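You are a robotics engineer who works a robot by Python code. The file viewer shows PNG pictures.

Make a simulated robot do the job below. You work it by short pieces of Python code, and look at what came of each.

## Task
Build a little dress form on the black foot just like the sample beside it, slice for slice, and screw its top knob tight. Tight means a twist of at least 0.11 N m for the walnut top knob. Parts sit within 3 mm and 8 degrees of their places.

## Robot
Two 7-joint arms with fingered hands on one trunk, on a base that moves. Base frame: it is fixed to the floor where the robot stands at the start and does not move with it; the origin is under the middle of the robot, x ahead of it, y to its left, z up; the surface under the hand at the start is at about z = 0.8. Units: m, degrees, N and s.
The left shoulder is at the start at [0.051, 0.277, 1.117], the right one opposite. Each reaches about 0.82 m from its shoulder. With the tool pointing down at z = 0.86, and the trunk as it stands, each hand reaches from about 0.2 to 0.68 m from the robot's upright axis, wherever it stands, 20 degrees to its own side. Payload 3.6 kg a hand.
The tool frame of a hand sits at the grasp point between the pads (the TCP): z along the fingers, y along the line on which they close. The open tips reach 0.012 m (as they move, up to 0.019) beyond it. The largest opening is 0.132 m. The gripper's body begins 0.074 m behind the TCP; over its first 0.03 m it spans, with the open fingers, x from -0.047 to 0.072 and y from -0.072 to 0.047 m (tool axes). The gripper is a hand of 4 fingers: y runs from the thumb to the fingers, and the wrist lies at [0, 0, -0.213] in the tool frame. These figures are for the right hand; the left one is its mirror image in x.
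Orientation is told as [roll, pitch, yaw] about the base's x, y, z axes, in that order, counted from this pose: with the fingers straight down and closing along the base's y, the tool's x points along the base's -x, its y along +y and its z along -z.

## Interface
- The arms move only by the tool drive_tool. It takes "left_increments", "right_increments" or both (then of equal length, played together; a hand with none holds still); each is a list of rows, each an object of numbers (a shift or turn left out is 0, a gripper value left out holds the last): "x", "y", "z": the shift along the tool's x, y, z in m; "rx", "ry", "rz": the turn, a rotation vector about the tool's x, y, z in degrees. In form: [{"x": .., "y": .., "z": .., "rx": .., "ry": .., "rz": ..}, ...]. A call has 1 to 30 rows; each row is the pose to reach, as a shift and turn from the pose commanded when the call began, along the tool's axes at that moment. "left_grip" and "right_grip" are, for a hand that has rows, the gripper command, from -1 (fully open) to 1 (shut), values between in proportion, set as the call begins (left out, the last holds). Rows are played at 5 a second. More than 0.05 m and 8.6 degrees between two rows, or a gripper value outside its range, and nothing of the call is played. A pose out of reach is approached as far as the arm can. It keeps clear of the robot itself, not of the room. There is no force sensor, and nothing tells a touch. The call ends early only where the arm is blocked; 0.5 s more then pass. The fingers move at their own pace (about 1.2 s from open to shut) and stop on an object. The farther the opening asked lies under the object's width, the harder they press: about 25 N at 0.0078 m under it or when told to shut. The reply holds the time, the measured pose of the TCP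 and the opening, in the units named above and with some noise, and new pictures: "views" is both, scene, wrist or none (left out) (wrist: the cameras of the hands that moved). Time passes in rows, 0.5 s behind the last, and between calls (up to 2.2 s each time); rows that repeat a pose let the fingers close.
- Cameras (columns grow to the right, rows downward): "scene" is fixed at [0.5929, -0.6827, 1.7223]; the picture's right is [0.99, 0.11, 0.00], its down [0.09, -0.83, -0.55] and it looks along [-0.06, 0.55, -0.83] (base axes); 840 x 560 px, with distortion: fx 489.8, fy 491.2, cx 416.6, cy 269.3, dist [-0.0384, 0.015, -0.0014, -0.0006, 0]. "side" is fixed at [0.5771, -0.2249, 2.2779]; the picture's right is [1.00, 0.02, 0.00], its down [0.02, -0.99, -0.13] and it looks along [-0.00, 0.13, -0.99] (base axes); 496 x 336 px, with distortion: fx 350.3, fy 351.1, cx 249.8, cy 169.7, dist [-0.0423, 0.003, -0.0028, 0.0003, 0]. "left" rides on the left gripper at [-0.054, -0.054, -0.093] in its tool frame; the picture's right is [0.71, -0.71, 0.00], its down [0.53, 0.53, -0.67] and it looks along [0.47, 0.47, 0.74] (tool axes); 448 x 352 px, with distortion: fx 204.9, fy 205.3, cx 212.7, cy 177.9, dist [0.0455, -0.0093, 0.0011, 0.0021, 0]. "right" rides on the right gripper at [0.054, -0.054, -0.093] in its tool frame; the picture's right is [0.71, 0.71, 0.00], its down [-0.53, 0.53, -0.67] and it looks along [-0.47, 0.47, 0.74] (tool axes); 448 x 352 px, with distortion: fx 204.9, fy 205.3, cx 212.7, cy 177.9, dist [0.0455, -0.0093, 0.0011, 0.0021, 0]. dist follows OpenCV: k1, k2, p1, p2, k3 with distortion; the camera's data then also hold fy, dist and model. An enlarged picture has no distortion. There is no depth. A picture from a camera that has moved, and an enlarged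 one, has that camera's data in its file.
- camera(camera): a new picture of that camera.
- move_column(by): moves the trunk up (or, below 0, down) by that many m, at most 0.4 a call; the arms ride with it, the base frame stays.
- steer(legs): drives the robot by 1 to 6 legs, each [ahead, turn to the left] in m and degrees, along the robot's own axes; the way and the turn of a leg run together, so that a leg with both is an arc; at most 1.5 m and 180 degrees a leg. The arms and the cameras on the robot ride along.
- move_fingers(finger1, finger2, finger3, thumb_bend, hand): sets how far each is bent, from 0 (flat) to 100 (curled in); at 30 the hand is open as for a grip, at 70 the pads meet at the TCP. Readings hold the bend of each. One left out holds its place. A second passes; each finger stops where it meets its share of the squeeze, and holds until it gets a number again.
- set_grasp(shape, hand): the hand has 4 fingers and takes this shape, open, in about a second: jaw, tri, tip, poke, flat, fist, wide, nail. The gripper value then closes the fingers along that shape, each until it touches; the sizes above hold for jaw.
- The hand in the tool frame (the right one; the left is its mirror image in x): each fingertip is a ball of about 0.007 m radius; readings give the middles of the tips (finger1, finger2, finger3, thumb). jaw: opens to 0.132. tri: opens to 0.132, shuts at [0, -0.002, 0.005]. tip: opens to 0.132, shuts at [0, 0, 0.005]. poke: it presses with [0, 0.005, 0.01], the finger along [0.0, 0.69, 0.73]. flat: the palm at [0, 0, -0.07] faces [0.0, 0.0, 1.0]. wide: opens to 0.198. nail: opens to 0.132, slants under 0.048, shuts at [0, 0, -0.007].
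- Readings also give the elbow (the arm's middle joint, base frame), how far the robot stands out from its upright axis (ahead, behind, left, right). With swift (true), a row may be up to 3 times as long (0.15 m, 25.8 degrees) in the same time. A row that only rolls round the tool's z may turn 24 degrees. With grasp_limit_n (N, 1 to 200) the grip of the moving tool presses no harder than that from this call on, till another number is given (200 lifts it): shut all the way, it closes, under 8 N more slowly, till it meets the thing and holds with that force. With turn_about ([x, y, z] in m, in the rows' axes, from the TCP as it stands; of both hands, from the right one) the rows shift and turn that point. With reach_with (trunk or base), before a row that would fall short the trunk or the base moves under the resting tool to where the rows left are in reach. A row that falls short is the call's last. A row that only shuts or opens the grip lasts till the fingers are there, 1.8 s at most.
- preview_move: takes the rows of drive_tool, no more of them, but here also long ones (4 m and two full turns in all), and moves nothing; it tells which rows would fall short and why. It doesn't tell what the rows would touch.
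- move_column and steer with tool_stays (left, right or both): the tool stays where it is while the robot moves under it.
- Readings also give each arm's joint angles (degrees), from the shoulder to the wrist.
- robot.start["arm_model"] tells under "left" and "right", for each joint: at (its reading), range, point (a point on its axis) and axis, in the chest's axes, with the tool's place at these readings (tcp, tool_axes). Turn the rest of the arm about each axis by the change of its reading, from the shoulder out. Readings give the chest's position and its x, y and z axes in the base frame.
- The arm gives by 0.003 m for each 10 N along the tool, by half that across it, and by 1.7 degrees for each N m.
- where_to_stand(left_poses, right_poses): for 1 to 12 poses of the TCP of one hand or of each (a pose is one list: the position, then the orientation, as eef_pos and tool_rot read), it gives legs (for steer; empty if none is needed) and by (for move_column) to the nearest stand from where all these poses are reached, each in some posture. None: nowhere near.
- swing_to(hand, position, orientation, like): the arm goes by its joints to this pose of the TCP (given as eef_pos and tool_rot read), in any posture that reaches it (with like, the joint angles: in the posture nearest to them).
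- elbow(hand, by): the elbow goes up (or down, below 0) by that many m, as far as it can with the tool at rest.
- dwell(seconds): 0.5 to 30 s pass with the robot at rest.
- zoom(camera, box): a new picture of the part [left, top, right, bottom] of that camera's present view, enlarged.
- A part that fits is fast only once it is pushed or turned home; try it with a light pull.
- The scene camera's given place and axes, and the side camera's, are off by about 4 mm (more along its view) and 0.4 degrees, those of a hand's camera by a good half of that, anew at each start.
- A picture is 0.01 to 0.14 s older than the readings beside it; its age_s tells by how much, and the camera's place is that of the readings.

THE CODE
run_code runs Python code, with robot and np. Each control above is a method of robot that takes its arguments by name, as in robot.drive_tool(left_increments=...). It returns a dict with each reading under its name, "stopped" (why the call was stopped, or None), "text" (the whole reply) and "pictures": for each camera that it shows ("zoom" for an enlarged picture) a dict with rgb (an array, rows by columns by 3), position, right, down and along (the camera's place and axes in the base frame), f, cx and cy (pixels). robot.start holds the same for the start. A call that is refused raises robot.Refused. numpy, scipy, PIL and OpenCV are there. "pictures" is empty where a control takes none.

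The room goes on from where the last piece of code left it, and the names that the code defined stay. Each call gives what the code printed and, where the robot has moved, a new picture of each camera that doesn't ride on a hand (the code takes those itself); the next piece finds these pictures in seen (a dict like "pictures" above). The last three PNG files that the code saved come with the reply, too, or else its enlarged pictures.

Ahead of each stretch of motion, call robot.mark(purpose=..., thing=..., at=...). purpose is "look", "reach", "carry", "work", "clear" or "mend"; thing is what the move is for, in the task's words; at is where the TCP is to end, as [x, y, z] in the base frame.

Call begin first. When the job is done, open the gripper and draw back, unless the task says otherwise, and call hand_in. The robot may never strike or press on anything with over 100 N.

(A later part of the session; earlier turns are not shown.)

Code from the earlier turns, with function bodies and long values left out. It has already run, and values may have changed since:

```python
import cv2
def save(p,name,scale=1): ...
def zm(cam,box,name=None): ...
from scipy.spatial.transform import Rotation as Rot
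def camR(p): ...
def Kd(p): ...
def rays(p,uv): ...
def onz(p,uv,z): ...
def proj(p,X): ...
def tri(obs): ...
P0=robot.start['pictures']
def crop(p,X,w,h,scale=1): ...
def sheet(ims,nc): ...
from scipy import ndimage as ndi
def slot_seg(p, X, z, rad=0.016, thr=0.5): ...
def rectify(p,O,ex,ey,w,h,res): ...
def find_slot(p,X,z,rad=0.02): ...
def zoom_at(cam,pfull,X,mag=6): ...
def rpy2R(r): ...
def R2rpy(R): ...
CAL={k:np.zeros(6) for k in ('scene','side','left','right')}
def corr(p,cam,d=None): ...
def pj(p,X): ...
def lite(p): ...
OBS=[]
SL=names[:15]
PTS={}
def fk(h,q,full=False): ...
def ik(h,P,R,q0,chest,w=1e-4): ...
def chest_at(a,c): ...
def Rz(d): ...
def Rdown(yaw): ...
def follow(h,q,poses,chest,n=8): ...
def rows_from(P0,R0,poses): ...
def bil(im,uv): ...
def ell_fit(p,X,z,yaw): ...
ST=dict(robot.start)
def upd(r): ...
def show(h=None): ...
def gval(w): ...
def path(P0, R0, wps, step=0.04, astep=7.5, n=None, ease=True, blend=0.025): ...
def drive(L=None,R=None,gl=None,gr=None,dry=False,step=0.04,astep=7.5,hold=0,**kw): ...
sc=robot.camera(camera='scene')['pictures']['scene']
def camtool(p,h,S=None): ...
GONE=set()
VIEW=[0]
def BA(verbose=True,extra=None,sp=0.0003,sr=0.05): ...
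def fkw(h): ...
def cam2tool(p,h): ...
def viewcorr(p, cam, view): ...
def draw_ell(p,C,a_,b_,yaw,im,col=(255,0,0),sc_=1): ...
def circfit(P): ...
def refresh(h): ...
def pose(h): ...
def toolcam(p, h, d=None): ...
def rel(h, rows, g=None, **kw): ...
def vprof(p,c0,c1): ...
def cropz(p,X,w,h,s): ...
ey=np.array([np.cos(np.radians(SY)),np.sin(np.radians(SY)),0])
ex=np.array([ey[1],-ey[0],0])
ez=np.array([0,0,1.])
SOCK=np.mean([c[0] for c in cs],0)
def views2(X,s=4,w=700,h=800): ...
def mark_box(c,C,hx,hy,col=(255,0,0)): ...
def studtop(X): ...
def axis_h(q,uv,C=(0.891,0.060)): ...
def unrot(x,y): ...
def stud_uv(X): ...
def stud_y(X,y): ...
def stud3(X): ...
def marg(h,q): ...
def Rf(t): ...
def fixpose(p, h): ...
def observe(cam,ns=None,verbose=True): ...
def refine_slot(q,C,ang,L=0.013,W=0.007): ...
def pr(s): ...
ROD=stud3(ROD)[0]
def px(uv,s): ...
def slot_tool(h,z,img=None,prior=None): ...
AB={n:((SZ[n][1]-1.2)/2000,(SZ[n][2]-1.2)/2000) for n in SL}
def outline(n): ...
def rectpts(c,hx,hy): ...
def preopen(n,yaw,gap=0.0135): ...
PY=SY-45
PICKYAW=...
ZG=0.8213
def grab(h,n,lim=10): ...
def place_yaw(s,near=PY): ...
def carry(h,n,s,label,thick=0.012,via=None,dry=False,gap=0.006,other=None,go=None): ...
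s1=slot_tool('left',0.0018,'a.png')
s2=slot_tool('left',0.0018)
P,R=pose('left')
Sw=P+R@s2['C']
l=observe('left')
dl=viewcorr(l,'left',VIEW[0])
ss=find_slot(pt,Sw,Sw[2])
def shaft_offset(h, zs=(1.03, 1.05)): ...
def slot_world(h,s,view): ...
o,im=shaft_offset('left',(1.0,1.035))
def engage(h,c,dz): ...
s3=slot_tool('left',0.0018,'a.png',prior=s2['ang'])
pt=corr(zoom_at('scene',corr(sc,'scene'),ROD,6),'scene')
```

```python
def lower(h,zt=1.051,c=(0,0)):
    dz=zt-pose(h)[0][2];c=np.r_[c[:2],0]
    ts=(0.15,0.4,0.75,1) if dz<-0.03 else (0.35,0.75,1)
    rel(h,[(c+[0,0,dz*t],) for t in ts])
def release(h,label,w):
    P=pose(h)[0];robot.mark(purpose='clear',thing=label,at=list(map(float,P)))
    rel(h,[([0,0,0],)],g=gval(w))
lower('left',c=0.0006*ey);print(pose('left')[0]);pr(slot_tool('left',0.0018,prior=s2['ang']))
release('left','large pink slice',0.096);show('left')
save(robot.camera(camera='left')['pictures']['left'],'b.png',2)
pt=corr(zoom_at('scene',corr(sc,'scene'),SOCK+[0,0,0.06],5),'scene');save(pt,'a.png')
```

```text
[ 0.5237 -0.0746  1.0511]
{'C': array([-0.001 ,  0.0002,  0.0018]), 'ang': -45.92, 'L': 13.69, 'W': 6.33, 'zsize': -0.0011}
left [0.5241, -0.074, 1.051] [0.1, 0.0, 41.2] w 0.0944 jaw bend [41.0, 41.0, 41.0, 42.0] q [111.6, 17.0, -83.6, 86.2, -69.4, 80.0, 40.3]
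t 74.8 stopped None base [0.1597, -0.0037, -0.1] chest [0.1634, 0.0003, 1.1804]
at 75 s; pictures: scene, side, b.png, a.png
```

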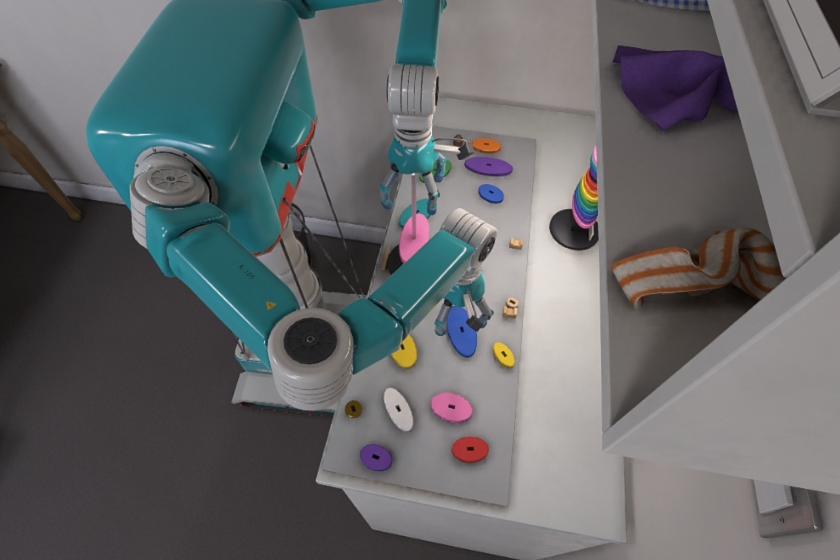

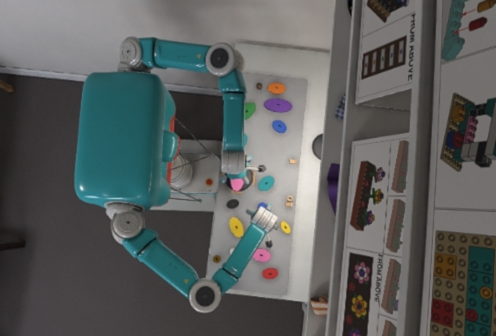

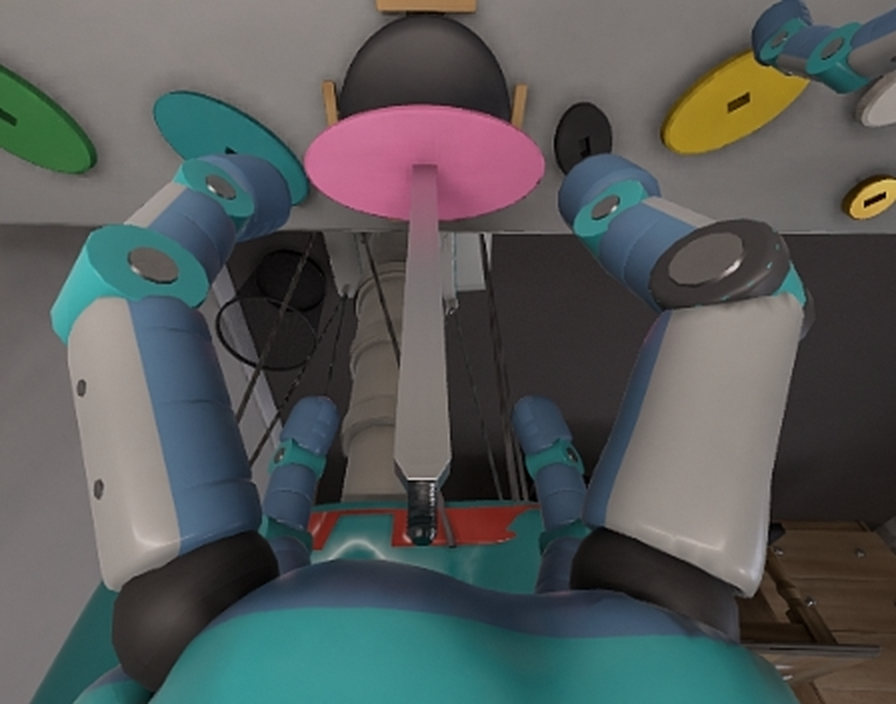

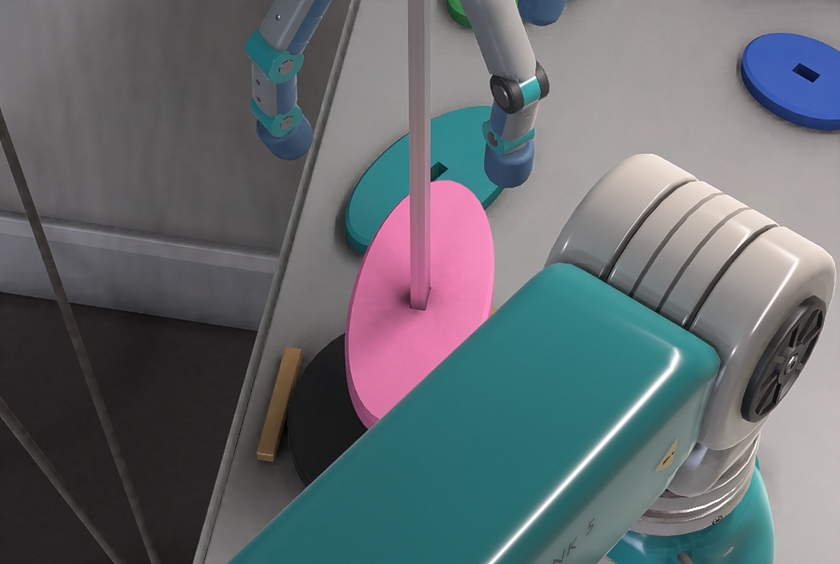

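```python
def stack_top(h,zexp):
    # height of the top face where the rod leaves it, seen by the hand camera
    P,R=pose(h);pf=corr(fixpose(robot.camera(camera=h)['pictures'][h],h),h);X=np.array([ROD[0],ROD[1],zexp])
    q=corr(fixpose(zoom_at(h,pf,X,6),h),h);d=q['position']-X;d[2]=0
    nrm=ex*np.sign(d@ex) if abs(d@ex)>abs(d@ey) else ey*np.sign(d@ey);off=0.00335 if abs(nrm@ex)>0.9 else 0.00635
    lat=np.cross(ez,nrm);im=rectify(q,X+nrm*off,lat,-ez,300,400,0.0001)
    cv2.line(im,(0,200),(60,200),(255,255,0),1);cv2.line(im,(240,200),(300,200),(255,255,0),1)
    return im
def hubs(h):
    return None
Z1=0.8538+0.040
save(stack_top('left',Z1+0.012),'a.png',1.5)
def exitw(h,dist=0.085):
    P,R=pose(h);return [(P+(1 if h=='left' else -1)*dist*ey+[0,0,0.012],R,0.032)]
def reachw(n,zg=ZG,above=0.04):
    X=PTS[n];Pg=np.array([X[0],X[1],zg]);Rg=Rdown(PICKYAW[n]);return [(Pg+[0,0,above],Rg),(Pg,Rg,0.016)]
Lw=exitw('left')+reachw('purpleL');Rw=reachw('blueL')
drive(Lw,Rw,dry=True)
robot.mark(purpose='reach',thing='large purple slice',at=list(map(float,Lw[-1][0])))
r=drive(Lw,Rw,gl=gval(0.091));show();print(pose('left')[0]-Lw[-1][0],pose('right')[0]-Rw[-1][0])
for h,n in (('left','purpleL'),('right','blueL')): pr(slot_tool(h,pose(h)[0][2]-PTS[n][2]))
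l=robot.camera(camera='left')['pictures']['left'];rr=robot.camera(camera='right')['pictures']['right']
save(np.hstack([l['rgb'],rr['rgb']]),'l.png',2)
print(stud3(ROD))
```

```text
19 rows: ['every row is in reach']
left [0.6841, 0.2384, 0.8216] [-0.4, -0.1, -49.7] w 0.09 jaw bend [43.0, 43.0, 43.0, 43.0] q [75.3, 44.2, -91.5, 75.7, -89.4, 65.2, -93.2]
right [0.6393, -0.2343, 0.8226] [-0.3, 0.0, 62.4] w 0.0886 jaw bend [43.0, 43.0, 43.0, 43.0] q [66.1, 48.6, -79.4, 89.9, 78.1, -72.7, -96.7]
t 78.9 stopped None base [0.1597, -0.0037, -0.1] chest [0.163, -0.0009, 1.1844]
[-0.0002  0.0001 -0.0002] [-0.0005 -0.0011  0.0017]
{'C': array([-0.0007,  0.0004,  0.0006]), 'ang': -44.74, 'L': 12.67, 'W': 6.76, 'zsize': 0.0004}
{'C': array([-0.0014, -0.0006,  0.0025]), 'ang': -44.77, 'L': 12.82, 'W': 6.77, 'zsize': 0.0016}
(array([ 0.5256, -0.0742,  1.1088]), 0.99, 0.8, array([0.0003, 0.0003]))
at 79 s; pictures: scene, side, a.png, l.png
```

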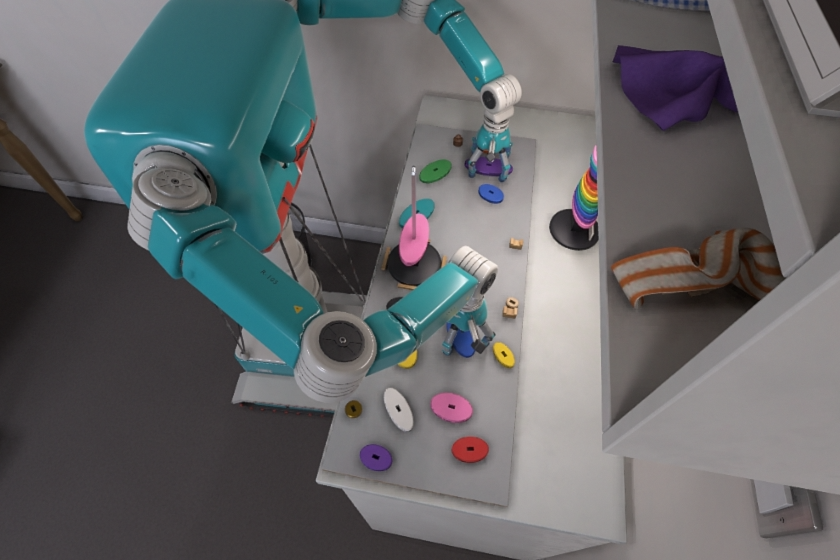

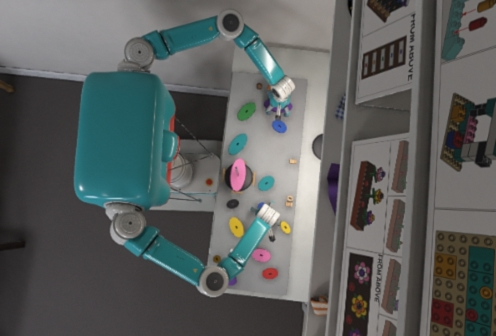

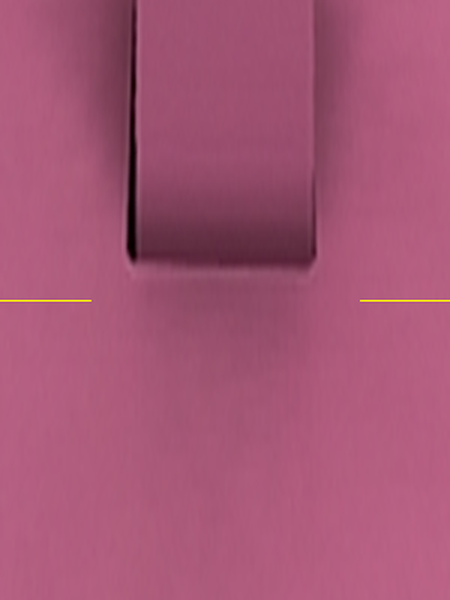

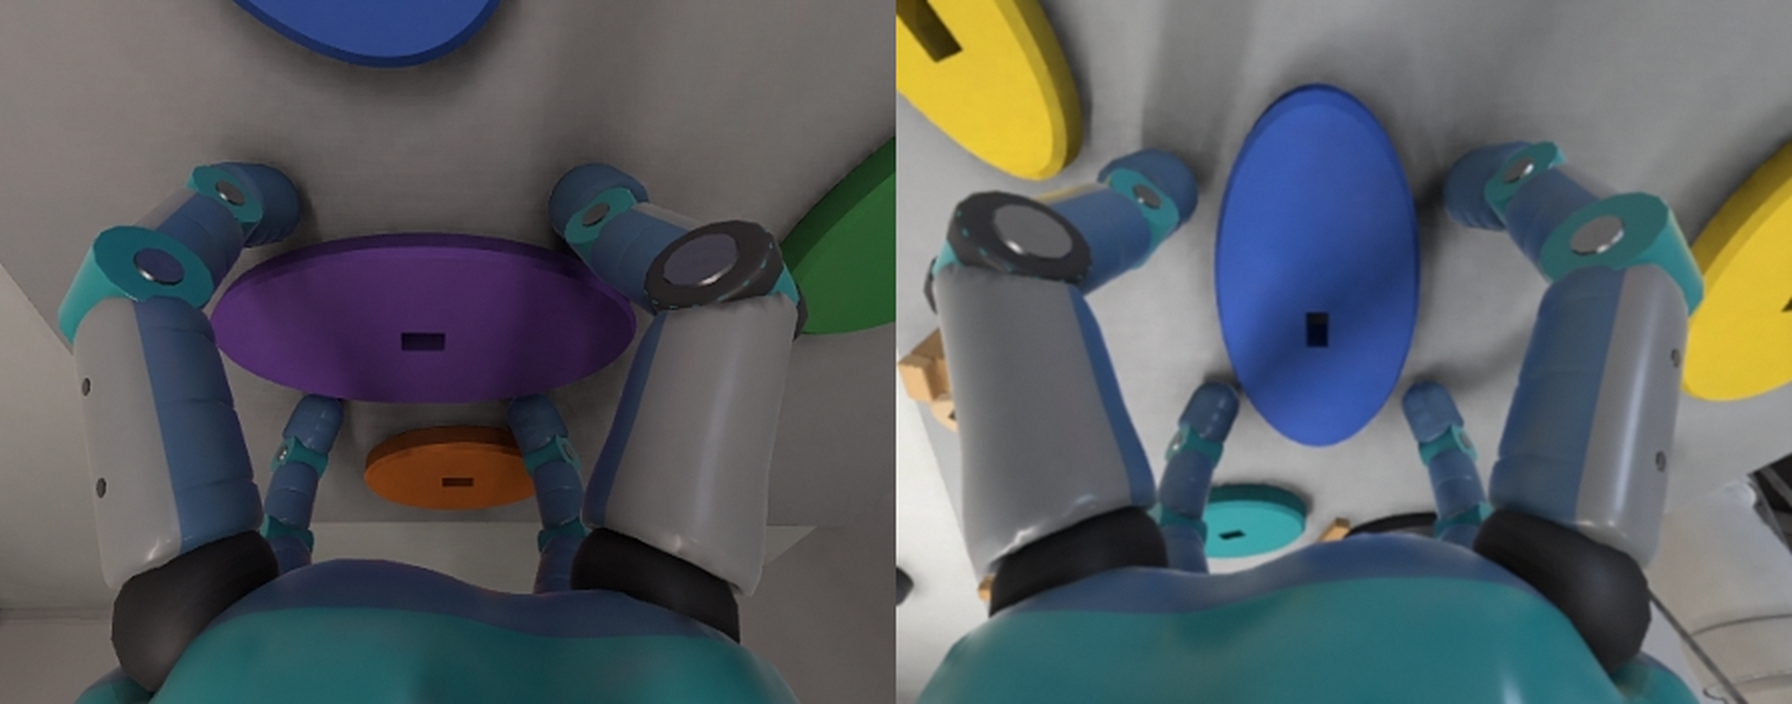

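```python
def slot2(h,z,prior=None):
    s=slot_tool(h,z,prior=prior);o=s['q']['position']
    zz=s['zsize'] if abs(s['zsize']-z)<0.003 else z
    zz=0.7*zz+0.3*z;s['C']=o+(s['C']-o)*(zz-o[2])/(z-o[2]);return s
HELD={}
def grab(items,lim=10):
    a={}
    for h,n in items:
        P,R=pose(h);s=slot2(h,P[2]-PTS[n][2]);dz=float(np.clip(s['C'][2]-0.0004,0,0.002)) if n in SL else 0.0
        a[h+'_increments']=[dict(z=dz)] if dz<0.0006 else [dict(z=dz),dict(z=dz),dict(z=dz),dict(z=dz)];a[h+'_grip']=1
    N=max(len(v) for k,v in a.items() if k.endswith('ments'))
    for k in a:
        if k.endswith('ments'): a[k]=[a[k][0]]*N
    upd(robot.drive_tool(grasp_limit_n=lim,**a))
    for h,n in items:
        P,R=pose(h);s=slot2(h,P[2]-PTS[n][2]);print(n,'tips',np.round(ST[h+'_fingertips'],4).tolist(),'z',P[2].round(4));pr(s);GONE.add(n);HELD[h]=s
def hover(h,verbose=True):
    s=slot2(h,HELD[h]['C'][2],prior=HELD[h]['ang']);HELD[h]=s;pr(s)
    P,R=pose(h);e_read=P+R@s['C']-ROD
    observe(h,verbose=False);nl=sum(1 for o in OBS if o[2].get('view')==VIEW[0]);e_lm=slot_world(h,s,VIEW[0])-ROD
    Sw=ROD+e_lm;pt=corr(zoom_at('scene',corr(sc,'scene'),Sw,6),'scene');e_sc=None
    try:
        ss=find_slot(pt,Sw,Sw[2])
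        if ss is not None and abs(ss[2]-13)<0.6 and abs(ss[3]-7)<0.4: e_sc=refine_slot(pt,ss[0],ss[1],0.0127,0.0067)[0]-ROD
    except Exception as e: pass
    print('slot-stud mm: readings',(e_read*1000).round(2),'landmarks(%d)'%nl,(e_lm*1000).round(2),'scene',None if e_sc is None else (e_sc*1000).round(2),'yaw',round((R2rpy(R)[2]-s['ang'])%180,1))
    e=e_lm.copy()
    if e_sc is not None: e[0]=e_sc[0]*0.75+0.25*e[0];e[1]=0.5*e[1]+0.5*e_sc[1]
    return e,pt
grab([('left','purpleL'),('right','blueL')])
carry('left','purpleL',HELD['left'],'large purple slice')
e,pt=hover('left');save(pt,'a.png',1.2);print(e)
```

```text
purpleL tips [[-0.0418, 0.0006, 0.0063], [-0.0007, 0.0453, 0.0055], [0.0436, 0.0002, 0.0045], [-0.0005, -0.0431, 0.0052]] z 0.8217
{'C': array([0.0006, 0.0004, 0.0008]), 'ang': -45.58, 'L': 12.79, 'W': 6.74, 'zsize': 0.0006}
blueL tips [[0.0415, -0.0007, 0.0044], [-0.0001, 0.0464, 0.0047], [-0.0399, 0.0003, 0.0052], [0.0009, -0.0432, 0.0049]] z 0.8217
{'C': array([0.001 , 0.0002, 0.0009]), 'ang': -48.54, 'L': 12.75, 'W': 6.76, 'zsize': 0.0007}
left [0.5256, -0.0716, 1.1302] [0.1, 0.2, 40.0] w 0.0692 jaw bend [50.0, 48.0, 48.0, 49.0] q [120.2, 19.9, -82.2, 81.6, -60.1, 85.0, 34.4]
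t 84.1 stopped None base [0.1597, -0.0037, -0.1] chest [0.1636, -0.0008, 1.1796]
hover error mm [-1.   2.2  1.2]
{'C': array([0.0002, 0.0003, 0.0002]), 'ang': -45.67, 'L': 12.81, 'W': 6.77, 'zsize': -0.0001}
slot-stud mm: readings [-0.64  2.34 19.81] landmarks(6) [-0.76  2.13 19.19] scene [-0.41  1.98 19.19] yaw 85.7
[-0.0005  0.0021  0.0192]
at 84 s; pictures: scene, side, a.png
```

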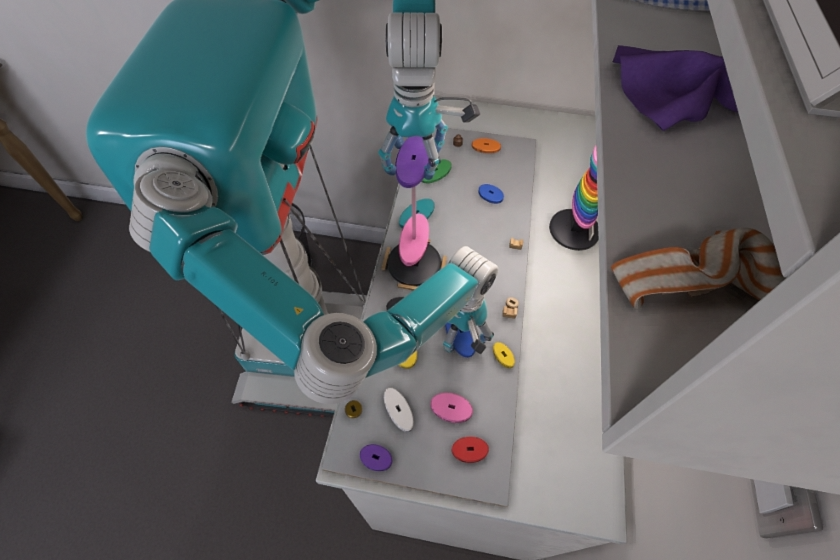

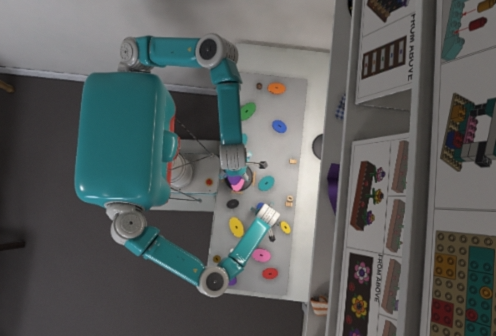

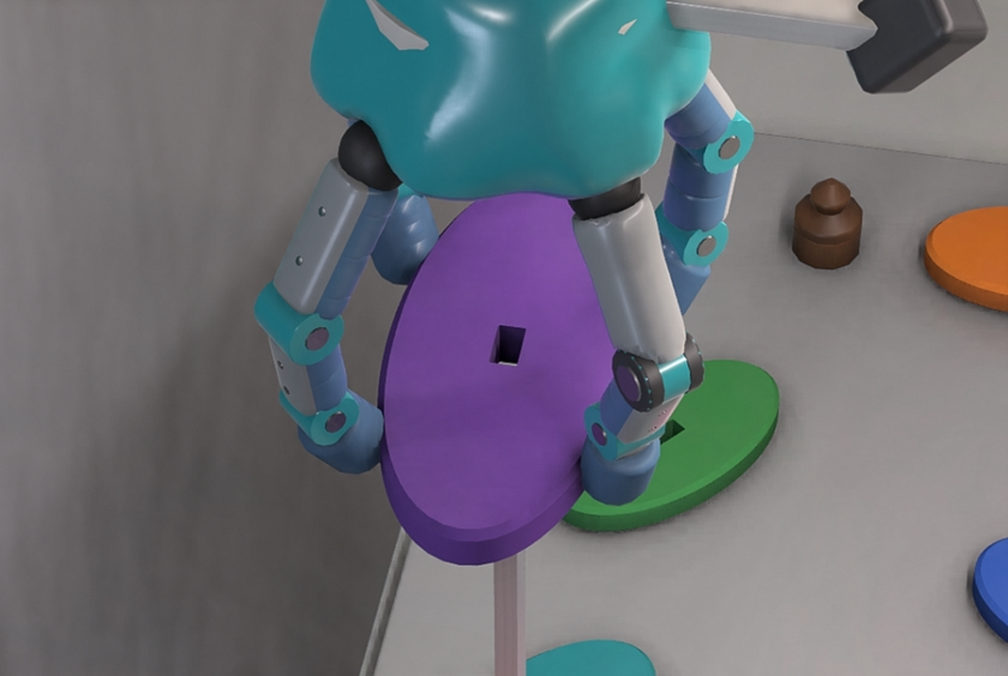

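```python
def thread(h,e,zt=1.051,dyaw=0.0):
    c=np.r_[-e[:2],0];dz=zt-pose(h)[0][2];rv=[0,0,dyaw]
    zs=[-0.001,-0.005,-0.010,-0.017,-0.025,-0.035,-0.050,-0.067];zs=[z for z in zs if z>dz+0.004]+[dz]
    rel(h,[(c+[0,0,z],rv) for z in zs]);print(h,'at',pose(h)[0],ST[h+'_tool_rot'],np.round(ST[h+'_fingertips'],4).tolist())
    return robot.camera(camera=h)['pictures'][h]
p=thread('left',e);save(p,'a.png',2)
```

```text
left at [ 0.5258 -0.0748  1.0487] [0.0, 0.1, 39.9] [[-0.0401, -0.0001, 0.0052], [-0.0002, 0.0431, 0.005], [0.042, -0.0002, 0.0048], [0.0004, -0.0407, 0.0053]]
at 86 s; pictures: scene, side, a.png
```

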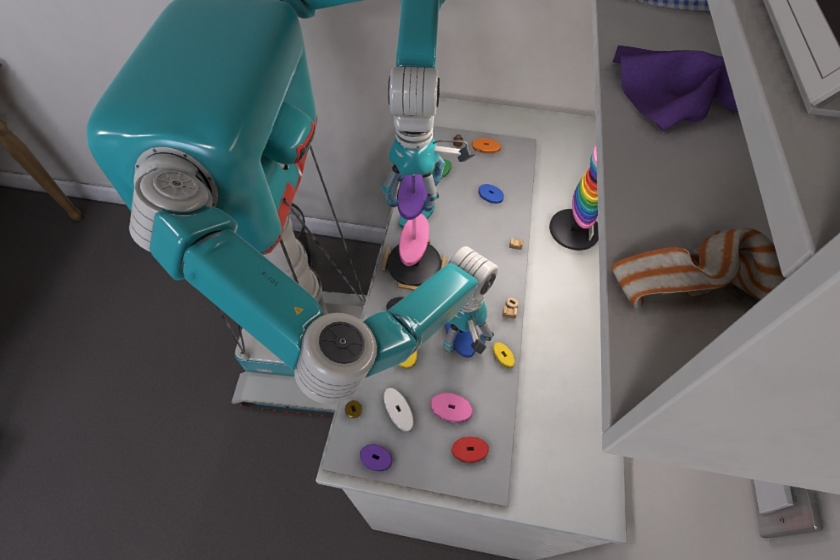

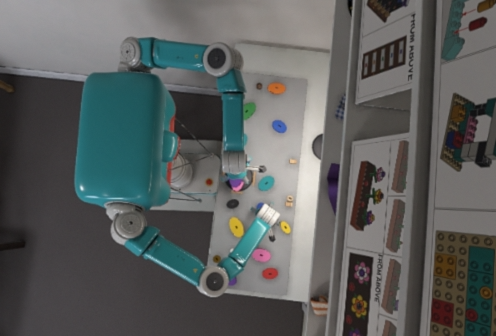

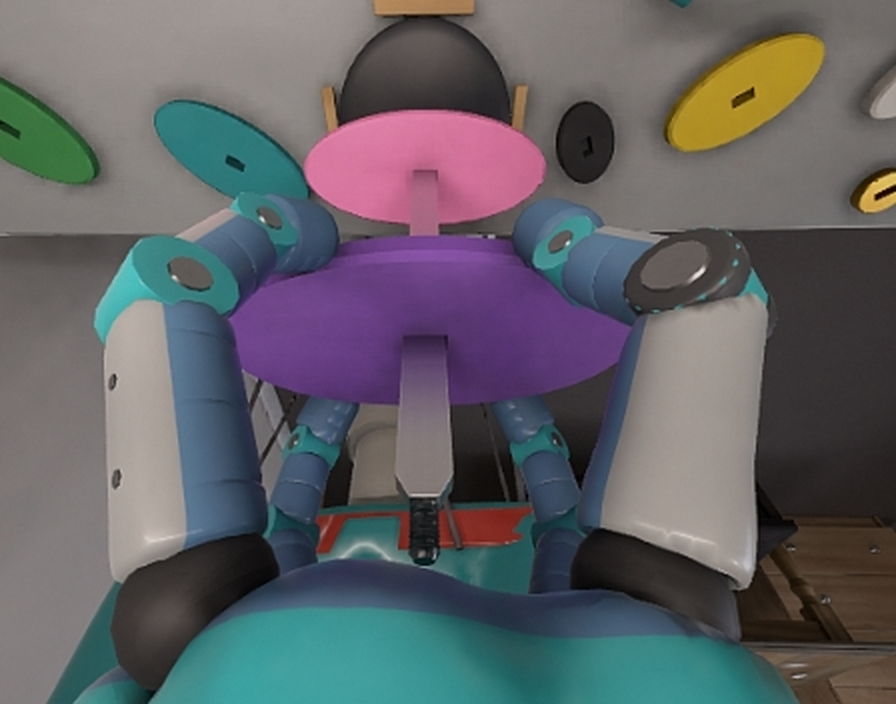

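```python
def on_plane(q,uv,n,d):
    v=rays(q,uv)[0];o=q['position'];return o+v*(d-o@n)/(v@n)
q=toolcam(p,'left')
for uv in [(188,272),(268,216)]: print('r=.040',on_plane(q,px(uv,2),np.array([0,1,0]),-0.009))
for uv in [(672,263),(561,241)]: print('thumb r=.041',on_plane(q,px(uv,2),np.array([1,0,0]),-0.009))
q0=toolcam(P0['left'],'left')
for uv in [(162,267),(174,154)]: print('r=.073',on_plane(q0,px(uv,2),np.array([0,1,0]),-0.009))
for uv in [(684,262),(677,151)]: print('thumb r=.073',on_plane(q0,px(uv,2),np.array([1,0,0]),-0.009))
for uv in [(290,312),(352,275)]: print('r=.014',on_plane(q0,px(uv,2),np.array([0,1,0]),-0.009))
release('left','large purple slice',0.086);show('left')
P,R=pose('left')
pt=corr(zoom_at('scene',corr(sc,'scene'),P+[0,0,0.06],5),'scene')
im=cv2.resize(pt['rgb'],None,fx=1.6,fy=1.6,interpolation=cv2.INTER_CUBIC)
for rad,zz,col in ((0.05,-0.08,(255,0,0)),(0.04,-0.075,(255,255,0)),(0.045,-0.10,(0,255,0)),(0.033,-0.14,(255,0,255))): draw_ell(pt,P+R@[0,0,zz],rad,rad,0,im,col,1.6)
save(im,'a.png')
pt=corr(zoom_at('scene',corr(sc,'scene'),SOCK+[0,0,0.06],6),'scene');save(pt,'b.png')
```

```text
r=.040 [-0.0566 -0.009  -0.0392]
r=.040 [-0.0523 -0.009  -0.0128]
thumb r=.041 [-0.009  -0.0578 -0.0388]
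thumb r=.041 [-0.009  -0.0466 -0.0156]
r=.073 [-0.0592 -0.009  -0.0411]
r=.073 [-0.0689 -0.009  -0.0157]
thumb r=.073 [-0.009  -0.0589 -0.04  ]
thumb r=.073 [-0.009  -0.0688 -0.0154]
r=.014 [-0.0415 -0.009  -0.034 ]
r=.014 [-0.0322 -0.009  -0.0107]
left [0.5271, -0.0744, 1.0491] [0.0, 0.2, 39.9] w 0.085 jaw bend [44.0, 44.0, 44.0, 45.0] q [114.2, 17.2, -87.0, 85.9, -66.3, 77.1, 37.6]
t 87.9 stopped None base [0.1597, -0.0037, -0.1] chest [0.1636, -0.0009, 1.1796]
at 88 s; pictures: scene, side, a.png, b.png
```

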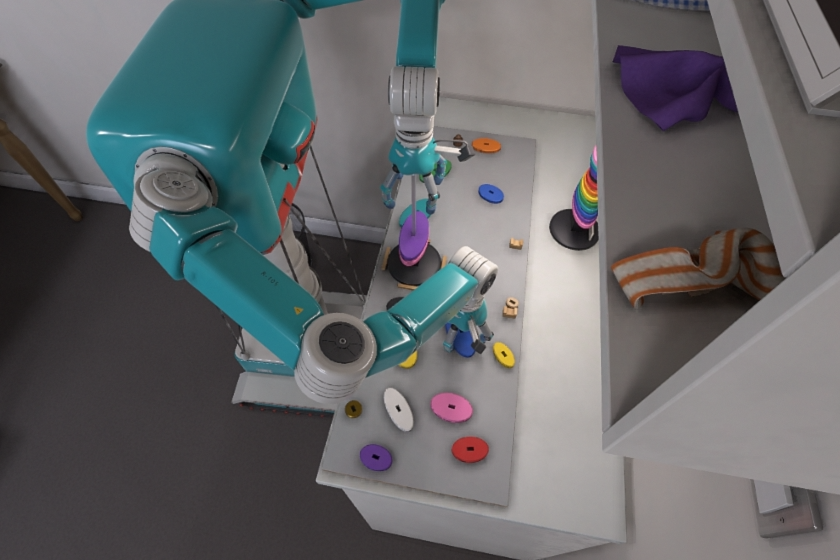

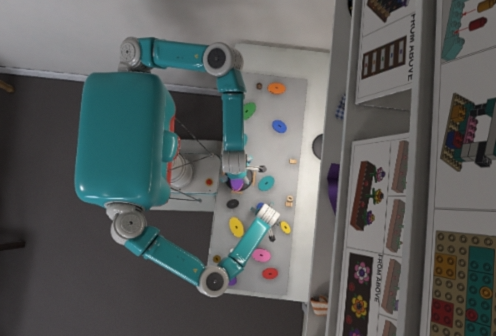

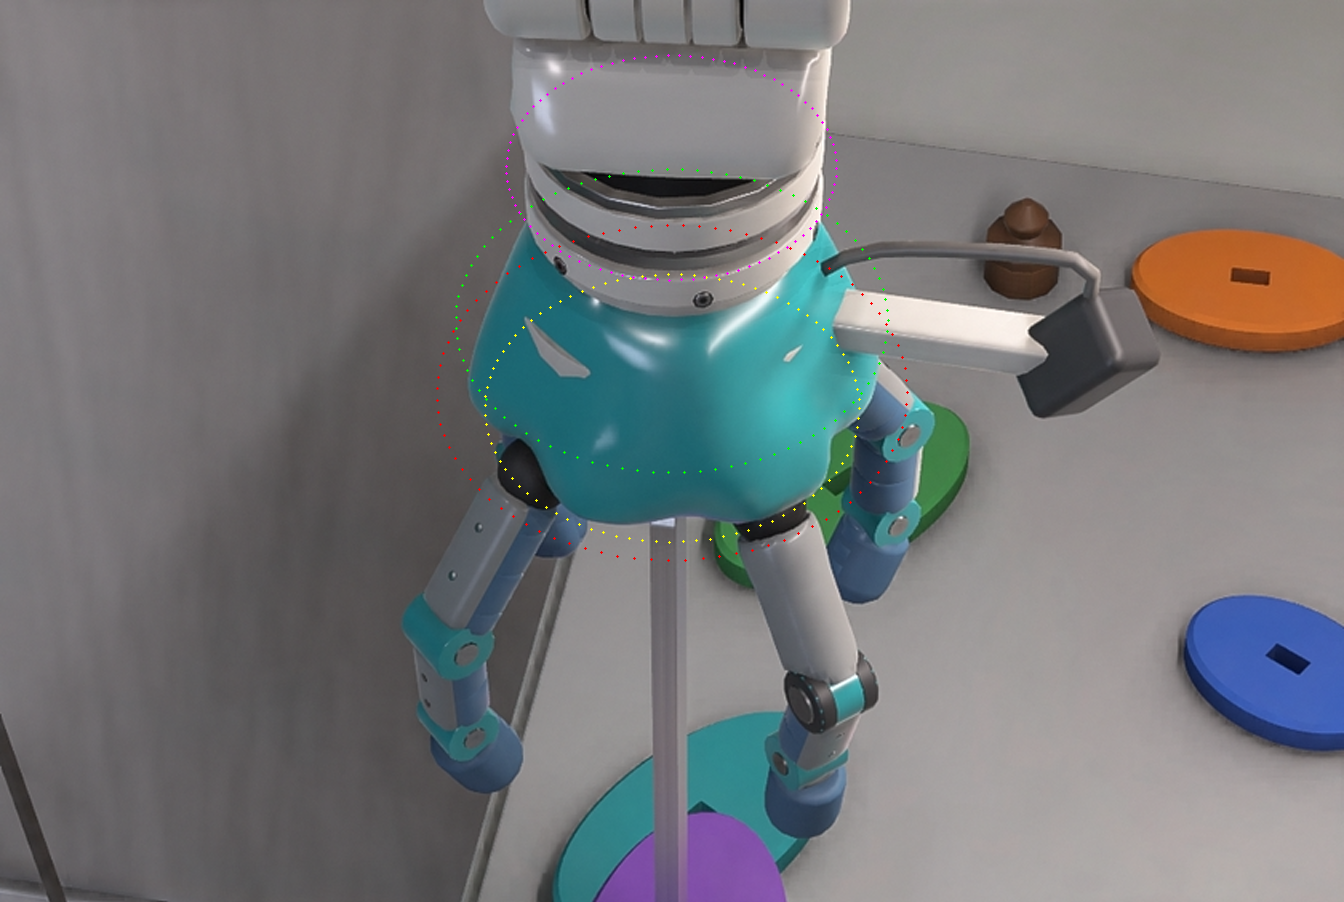

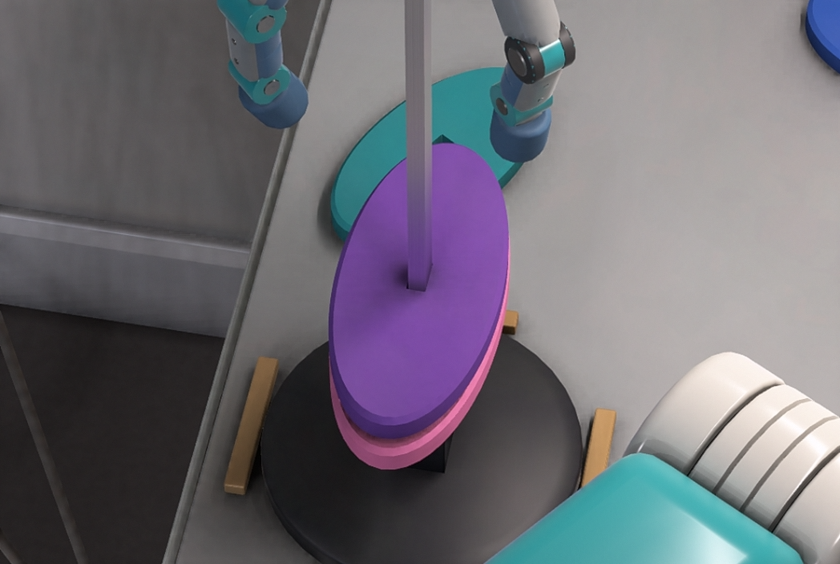

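```python
STACK=['pinkL','purpleL']
def hand_spheres(h,w):
    rt=w/2+0.007;rk=np.interp(rt,[0.013,0.027,0.04,0.073],[0.042,0.052,0.0572,0.0595]);rd=np.interp(rt,[0.013,0.04,0.073],[0.032,0.0523,0.069])
    S=[]
    for d in ([1,0],[0,1],[-1,0],[0,-1]):
        pts=np.array([(0.036,-0.075),(rk,-0.039),(rd,-0.014),(rt+0.001,0.004)])
        for i in range(3):
            for t in np.linspace(0,1,4): p=pts[i]*(1-t)+pts[i+1]*t;S.append([d[0]*p[0],d[1]*p[0],p[1],0.0105])
    for a in np.arange(0,360,20):
        for rr_,z in ((0.034,-0.085),(0.028,-0.105),(0.022,-0.13),(0.022,-0.155)): S.append([rr_*np.cos(np.radians(a)),rr_*np.sin(np.radians(a)),z,0.011])
    S.append([0,0,-0.081,0.011]);S.append([0,0,-0.213,0.056])
    sx=(1 if h=='right' else -1)*0.7071
    for rr_,z,rad in ((0.087,-0.108,0.019),(0.066,-0.108,0.01),(0.05,-0.108,0.01)): S.append([sx*rr_,-0.7071*rr_,z,rad])
    return np.array(S)
def stack_pts():
    pts=[];t=np.linspace(0,2*np.pi,120)
    for i,n in enumerate(STACK):
        a,b=AB[n];E=ROD[:2]+np.outer(a*np.cos(t),ey[:2])+np.outer(b*np.sin(t),ex[:2])
        for z in (0.001,0.011): pts.append(np.c_[E,np.full(len(t),Z1+0.012*i+z)])
    for z in np.arange(0.86,ROD[2]+0.001,0.003):
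        for k in ((-0.005,0,0.005) if z<ROD[2]-0.014 else (0,)): pts.append([np.r_[ROD[:2]+k*ey[:2],z]])
    return np.vstack(pts)
from scipy.spatial import cKDTree
def clearance(h,wps,w,held=None,skip_last=0,P0R0=None):
    P0_,R0=P0R0 or pose(h);S=hand_spheres(h,w)
    if held:
        s=HELD[h] if h in HELD else dict(ang=-45,C=np.zeros(3));a,b=AB[held];t=np.linspace(0,2*np.pi,60);E=(Rz(s['ang'])@np.array([(a-.005)*np.cos(t),(b-.005)*np.sin(t),0*t])).T+s['C']+[0,0,0.006];S=np.vstack([S,np.c_[E,np.full(60,0.006)]])
    T=cKDTree(stack_pts());ps=path(P0_,R0,wps,n=60,ease=False);out=[]
    for P,R in ps[:len(ps)-skip_last]:
        d=T.query(P+S[:,:3]@R.T)[0]-S[:,3];out.append((d.min(),P))
    i=int(np.argmin([o[0] for o in out]));return 'min clearance %.1f mm at %s'%(out[i][0]*1000,out[i][1].round(3))
def carryw(h,n,s,thick=0.012,gap=0.006,near=PY,out=(0,0),Ps=None):
    P,R=Ps or pose(h);Rp=Rdown(place_yaw(s,near));C=s['C'].copy();zb=C[2]+thick;C[2]=0
    Ph=ROD-Rp@C+[0,0,zb+gap];zc=max(Ph[2],ROD[2]+0.018)+0.016
    d=(P-Ph)[:2]+out;L=np.linalg.norm(d);d/=L
    rv=Rot.from_matrix(Rp@R.T).as_rotvec();Rf=lambda t:Rot.from_rotvec(rv*t).as_matrix()@R
    w=[(P+[0,0,0.022],R,0.018)]
    if L<0.2:
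        zs=max(Z1+0.012*len(STACK)+0.03,0.95)
        if np.any(out): w.append((P+np.r_[out,0.05],R))
        w.append((np.r_[Ph[:2]+d*max(L,0.145),zs],Rf(0.3)))
    w+=[(np.r_[Ph[:2]+d*0.105,zc-0.012],Rf(0.85)),(np.r_[Ph[:2]+d*0.025,zc],Rp),(Ph,Rp,0.018)]
    return w
def go(L=None,R=None,gl=None,gr=None,mark=None):
    pv=robot.preview_move(**{h+'_increments':rows_from(*pose(h),path(*pose(h),w,n=max(len(path(*pose(k),v)) for k,v in (('left',L),('right',R)) if v is not None))) for h,w in (('left',L),('right',R)) if w is not None})['text']
    if not pv.startswith('every row is in reach'): raise RuntimeError(pv)
    robot.mark(purpose=mark[0],thing=mark[1],at=list(map(float,mark[2])))
    drive(L,R,gl=gl,gr=gr);show()
Rw=carryw('right','blueL',HELD['right']);print(clearance('right',Rw,0.07,'blueL'))
Lw=exitw('left')+[(np.array([0.52,0.135,0.94]),Rdown(12))];print(clearance('left',Lw,0.085))
go(Lw,Rw,mark=('carry','large blue slice',[ROD[0],ROD[1],1.052]))
e,pt=hover('right');print(e)
save(robot.camera(camera='right')['pictures']['right'],'a.png',2)
```

```text
min clearance 17.4 mm at [ 0.551 -0.109  1.141]
min clearance 11.0 mm at [ 0.526 -0.071  1.05 ]
left [0.5199, 0.136, 0.9405] [0.1, 0.0, 12.0] w 0.085 jaw bend [44.0, 44.0, 44.0, 45.0] q [97.5, 48.8, -98.1, 120.4, -87.1, 66.1, 10.4]
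right [0.5275, -0.0741, 1.1255] [-0.2, -0.1, 37.1] w 0.0679 jaw bend [50.0, 48.0, 51.0, 50.0] q [101.6, 42.1, -66.3, 107.0, 109.1, -96.3, -38.7]
t 91.2 stopped None base [0.1597, -0.0037, -0.1] chest [0.1641, 0.0002, 1.1812]
{'C': array([-0.0024,  0.0033,  0.0015]), 'ang': -47.8, 'L': 12.57, 'W': 6.64, 'zsize': 0.0018}
slot-stud mm: readings [ 1.57  6.06 15.28] landmarks(3) [ 1.37  6.05 14.96] scene None yaw 84.9
[0.0014 0.006  0.015 ]
at 91 s; pictures: scene, side, a.png
```

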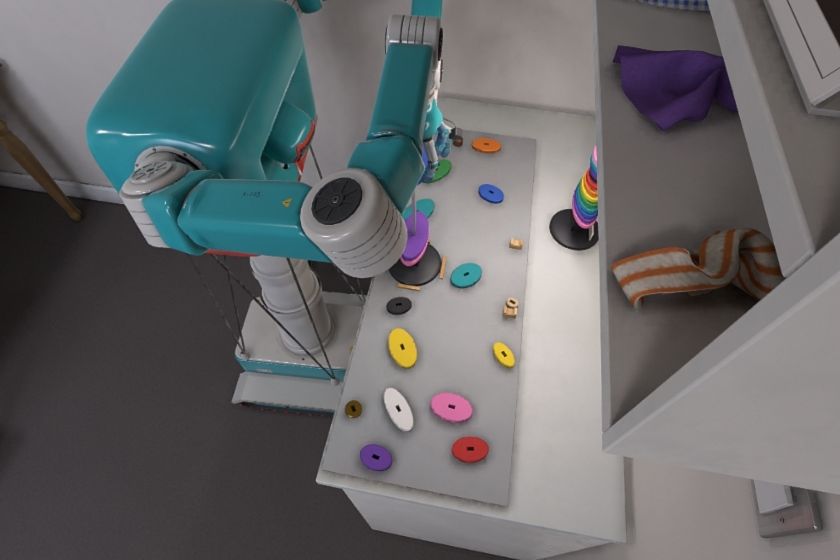

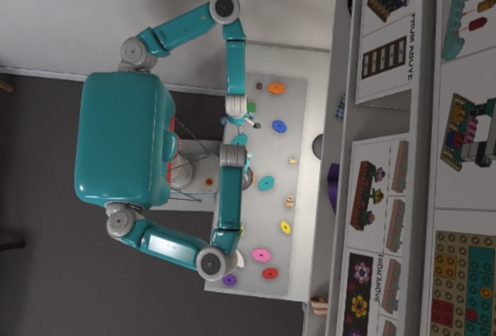

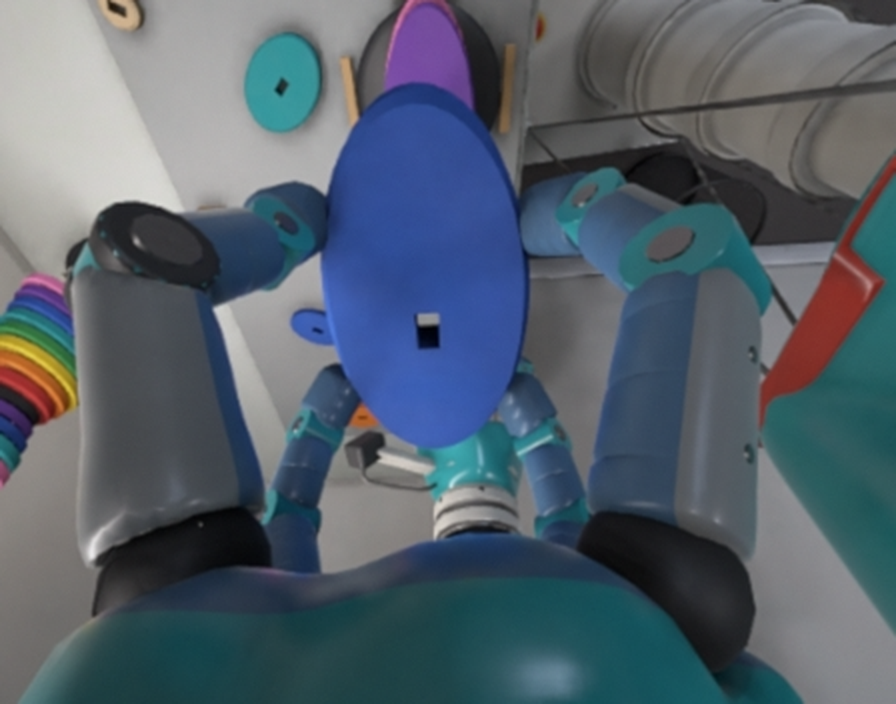

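```python
c=np.r_[-e[:2],0];rv=[0,0,0.6]
rel('right',[(0.7*c+[0,0,0.0005],rv),(c,rv),(c+[0,0,-0.002],rv),(c+[0,0,-0.006],rv),(c+[0,0,-0.011],rv),(c+[0,0,-0.017],rv)]);show('right')
s=slot_tool('right',0.0015,'a.png',prior=HELD['right']['ang']);pr(s)
```

```text
right [0.5253, -0.0788, 1.1162] [0.0, -0.7, 37.5] w 0.068 jaw bend [50.0, 48.0, 51.0, 50.0] q [100.0, 43.3, -66.2, 109.2, 107.9, -95.4, -38.8]
t 92.9 stopped None base [0.1597, -0.0037, -0.1] chest [0.1621, 0.0001, 1.1815]
{'C': array([-0.0018,  0.0019,  0.0015]), 'ang': -47.34, 'L': 13.07, 'W': 7.08, 'zsize': -0.0019}
at 93 s; pictures: scene, side, a.png
```

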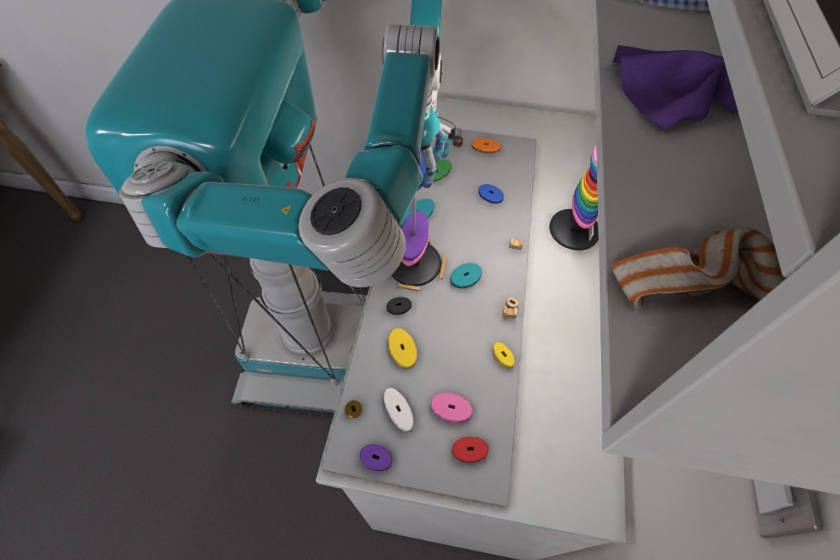

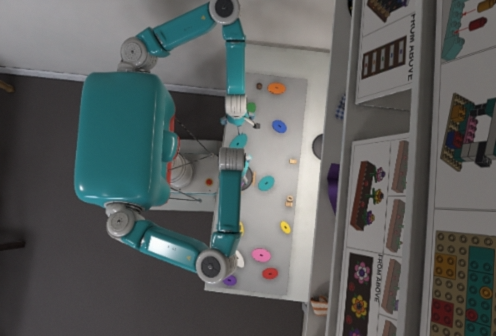

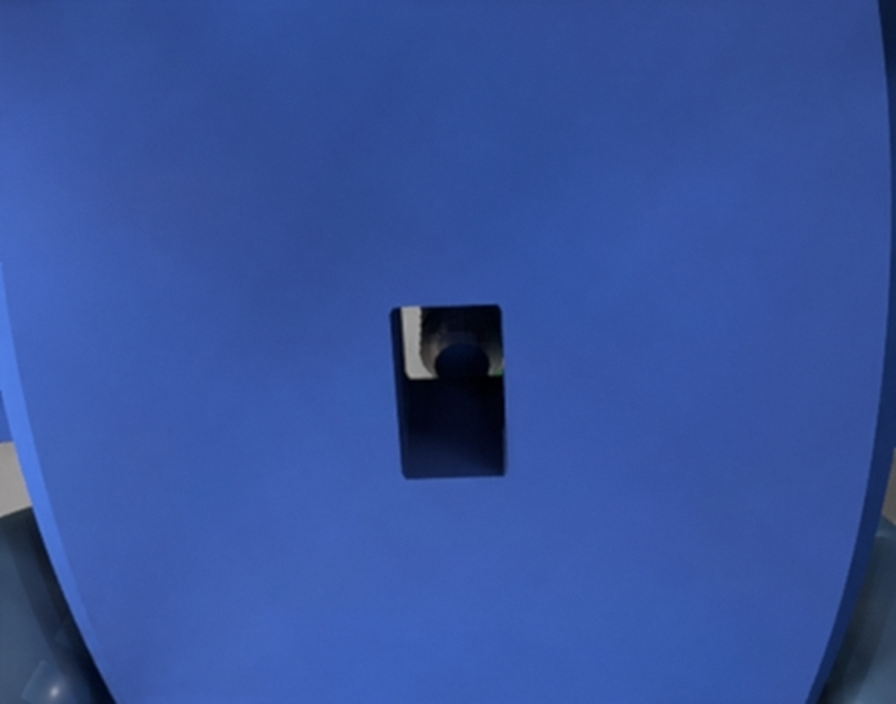

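```python
def refine_slot(q,C,ang,L=0.0127,W=0.0067):
    a=np.radians(ang);e1=np.array([np.cos(a),np.sin(a),0]);e2=np.array([-e1[1],e1[0],0]);res=0.00004
    im=rectify(q,C,e1,e2,451,301,res).astype(float);im=ndi.gaussian_filter(im,(1.5,1.5,0))
    def edge(prof,c):
        g=np.linalg.norm(np.gradient(prof,axis=0),axis=1);lo=int(c-9);i=lo+np.argmax(g[lo:lo+19]);w=np.clip(g[i-4:i+5]-0.4*g[i],0,None);return (w*np.arange(i-4,i+5)).sum()/(w.sum()+1e-9)
    hl,hw=L/2/res,W/2/res
    x0=edge(im[95:206].mean(0),225-hl);x1=edge(im[95:206].mean(0),225+hl)
    ys=np.array([(edge(im[:,c-40:c+40].mean(1),150-hw),edge(im[:,c-40:c+40].mean(1),150+hw)) for c in (135,315)]);da=np.degrees(np.arctan2(ys[1].mean()-ys[0].mean(),180))
    return np.array(C)+e1*((x0+x1)/2-225)*res+e2*(ys.mean()-150)*res,ang+da,(x1-x0)*res*1000,(ys[:,1]-ys[:,0]).mean()*res*1000
def slot_fit(q,z,angs,C0=(0,0)):
    im,g=slot_seg(q,[C0[0],C0[1],z],z,0.018);f=ndi.gaussian_filter(im.astype(float),(1.2,1.2,0))
    # likeness to the top face's colour
    ring=np.vstack([f[180-5:180+5,:].reshape(-1,3),f[:,180-5:180+5].reshape(-1,3)])
    best=None;t=np.linspace(-0.85,0.85,21)
    cx,cy=np.meshgrid(np.arange(-70,71,2),np.arange(-70,71,2));cx=cx.ravel()[:,None]+180;cy=cy.ravel()[:,None]+180
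    lf=np.log(f+15)
    for a in angs:
        e1=np.array([np.cos(np.radians(a)),np.sin(np.radians(a))]);e2=np.array([-e1[1],e1[0]]);sc_=[]
        for nrm,off,tan,hl in ((e1,63.5,e2,33.5),(-e1,63.5,e2,33.5),(e2,33.5,e1,63.5),(-e2,33.5,e1,63.5)):
            v=[]
            for o in (off+3,off-3):
                pts=nrm*o+t[:,None]*hl*tan;v.append(lf[np.rint(cy+pts[:,1]).astype(int),np.rint(cx+pts[:,0]).astype(int)])
            sc_.append(np.minimum(np.linalg.norm(v[0]-v[1],axis=2),0.45).mean(1))
        S=np.prod(np.array(sc_)+0.01,0);i=np.argmax(S)
        if best is None or S[i]>best[0]: best=(S[i],a,C0[0]+(cx[i,0]-180)*1e-4,C0[1]+(cy[i,0]-180)*1e-4)
    C,an,L,W=refine_slot(q,[best[2],best[3],z],best[1]);C,an,L,W=refine_slot(q,C,an,L/1000 if abs(L-12.7)<.6 else 0.0127,W/1000 if abs(W-6.7)<.5 else 0.0067)
    return C,an,L,W,best[0]**0.25
def slot_tool(h,z,img=None,prior=None):
    pf=toolcam(robot.camera(camera=h)['pictures'][h],h)
    p=zoom_at(h,pf,[0,0,z],4.5);q=toolcam(p,h)
    angs=np.concatenate([an+np.arange(-8,8.1,2) for an in ([prior] if prior is not None else [-45,45])])
    C,an,L,W,sc_=slot_fit(q,z,angs)
    zs=q['position'][2]+(z-q['position'][2])*(19.4/(L+W))
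    im=cv2.resize(p['rgb'],None,fx=2,fy=2,interpolation=cv2.INTER_CUBIC);e1=Rz(an)[:,0];e2=Rz(an)[:,1]
    pts=[C+sx*L/2000*e1+sy*W/2000*e2 for sx,sy in((1,1),(1,-1),(-1,-1),(-1,1))]
    for u,v in pj(q,pts): cv2.circle(im,(int(2*u+1),int(2*v+1)),4,(0,255,0),1)
    if img: save(im,img)
    return dict(C=C,ang=round(float(an),2),L=round(float(L),2),W=round(float(W),2),zsize=round(float(zs),4),score=round(float(sc_),2),q=q,im=im)
def pr(s): print(None if s is None else {k:v for k,v in s.items() if k not in('q','im')})
q_old=HELD['right']['q'];print('hover picture refit',slot_fit(q_old,0.001,-48+np.arange(-8,8.1,2)))
s=slot2('right',-0.0015,prior=-48);pr(s);save(s['im'],'a.png')
P,R=pose('right');St=onz(s['q'],px((462,362),2),P[2]-ROD[2])[0];print('stud-slot mm',R@(St-s['C'])*1000,'by readings',(ROD-P-R@s['C'])*1000)
robot.mark(purpose='mend',thing='large blue slice',at=[0.525,-0.074,1.123])
rel('right',[([0,0,0.007],),([0,0,0.0145],)]);show('right')
HELD['right']=s;e,pt=hover('right');save(HELD['right']['im'],'b.png')
```

```text
hover picture refit (array([0.0004, 0.0003, 0.001 ]), np.float64(-47.808190547696896), np.float64(12.869820865257276), np.float64(6.759801798768309), np.float64(0.4599999999999999))
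{'C': array([-0.0024,  0.0026,  0.0004]), 'ang': -47.13, 'L': 11.99, 'W': 6.84, 'zsize': 0.0012, 'score': 0.39}
stud-slot mm [-0.0659  5.4331 -7.3713] by readings [ 0.1752  0.7777 -7.4425]
right [0.5262, -0.078, 1.1231] [-0.1, -0.1, 37.6] w 0.068 jaw bend [50.0, 48.0, 51.0, 50.0] q [100.8, 43.1, -65.8, 108.3, 108.9, -96.4, -39.0]
t 93.8 stopped None base [0.1597, -0.0037, -0.1] chest [0.1635, -0.0009, 1.1813]
{'C': array([ 0.0002,  0.0001, -0.0009]), 'ang': -44.01, 'L': 13.23, 'W': 6.57, 'zsize': -0.0015, 'score': 0.38}
slot-stud mm: readings [-0.15 -4.46 15.47] landmarks(2) [-0.66 -4.14 15.31] scene None yaw 81.6
at 94 s; pictures: scene, side, a.png, b.png
```

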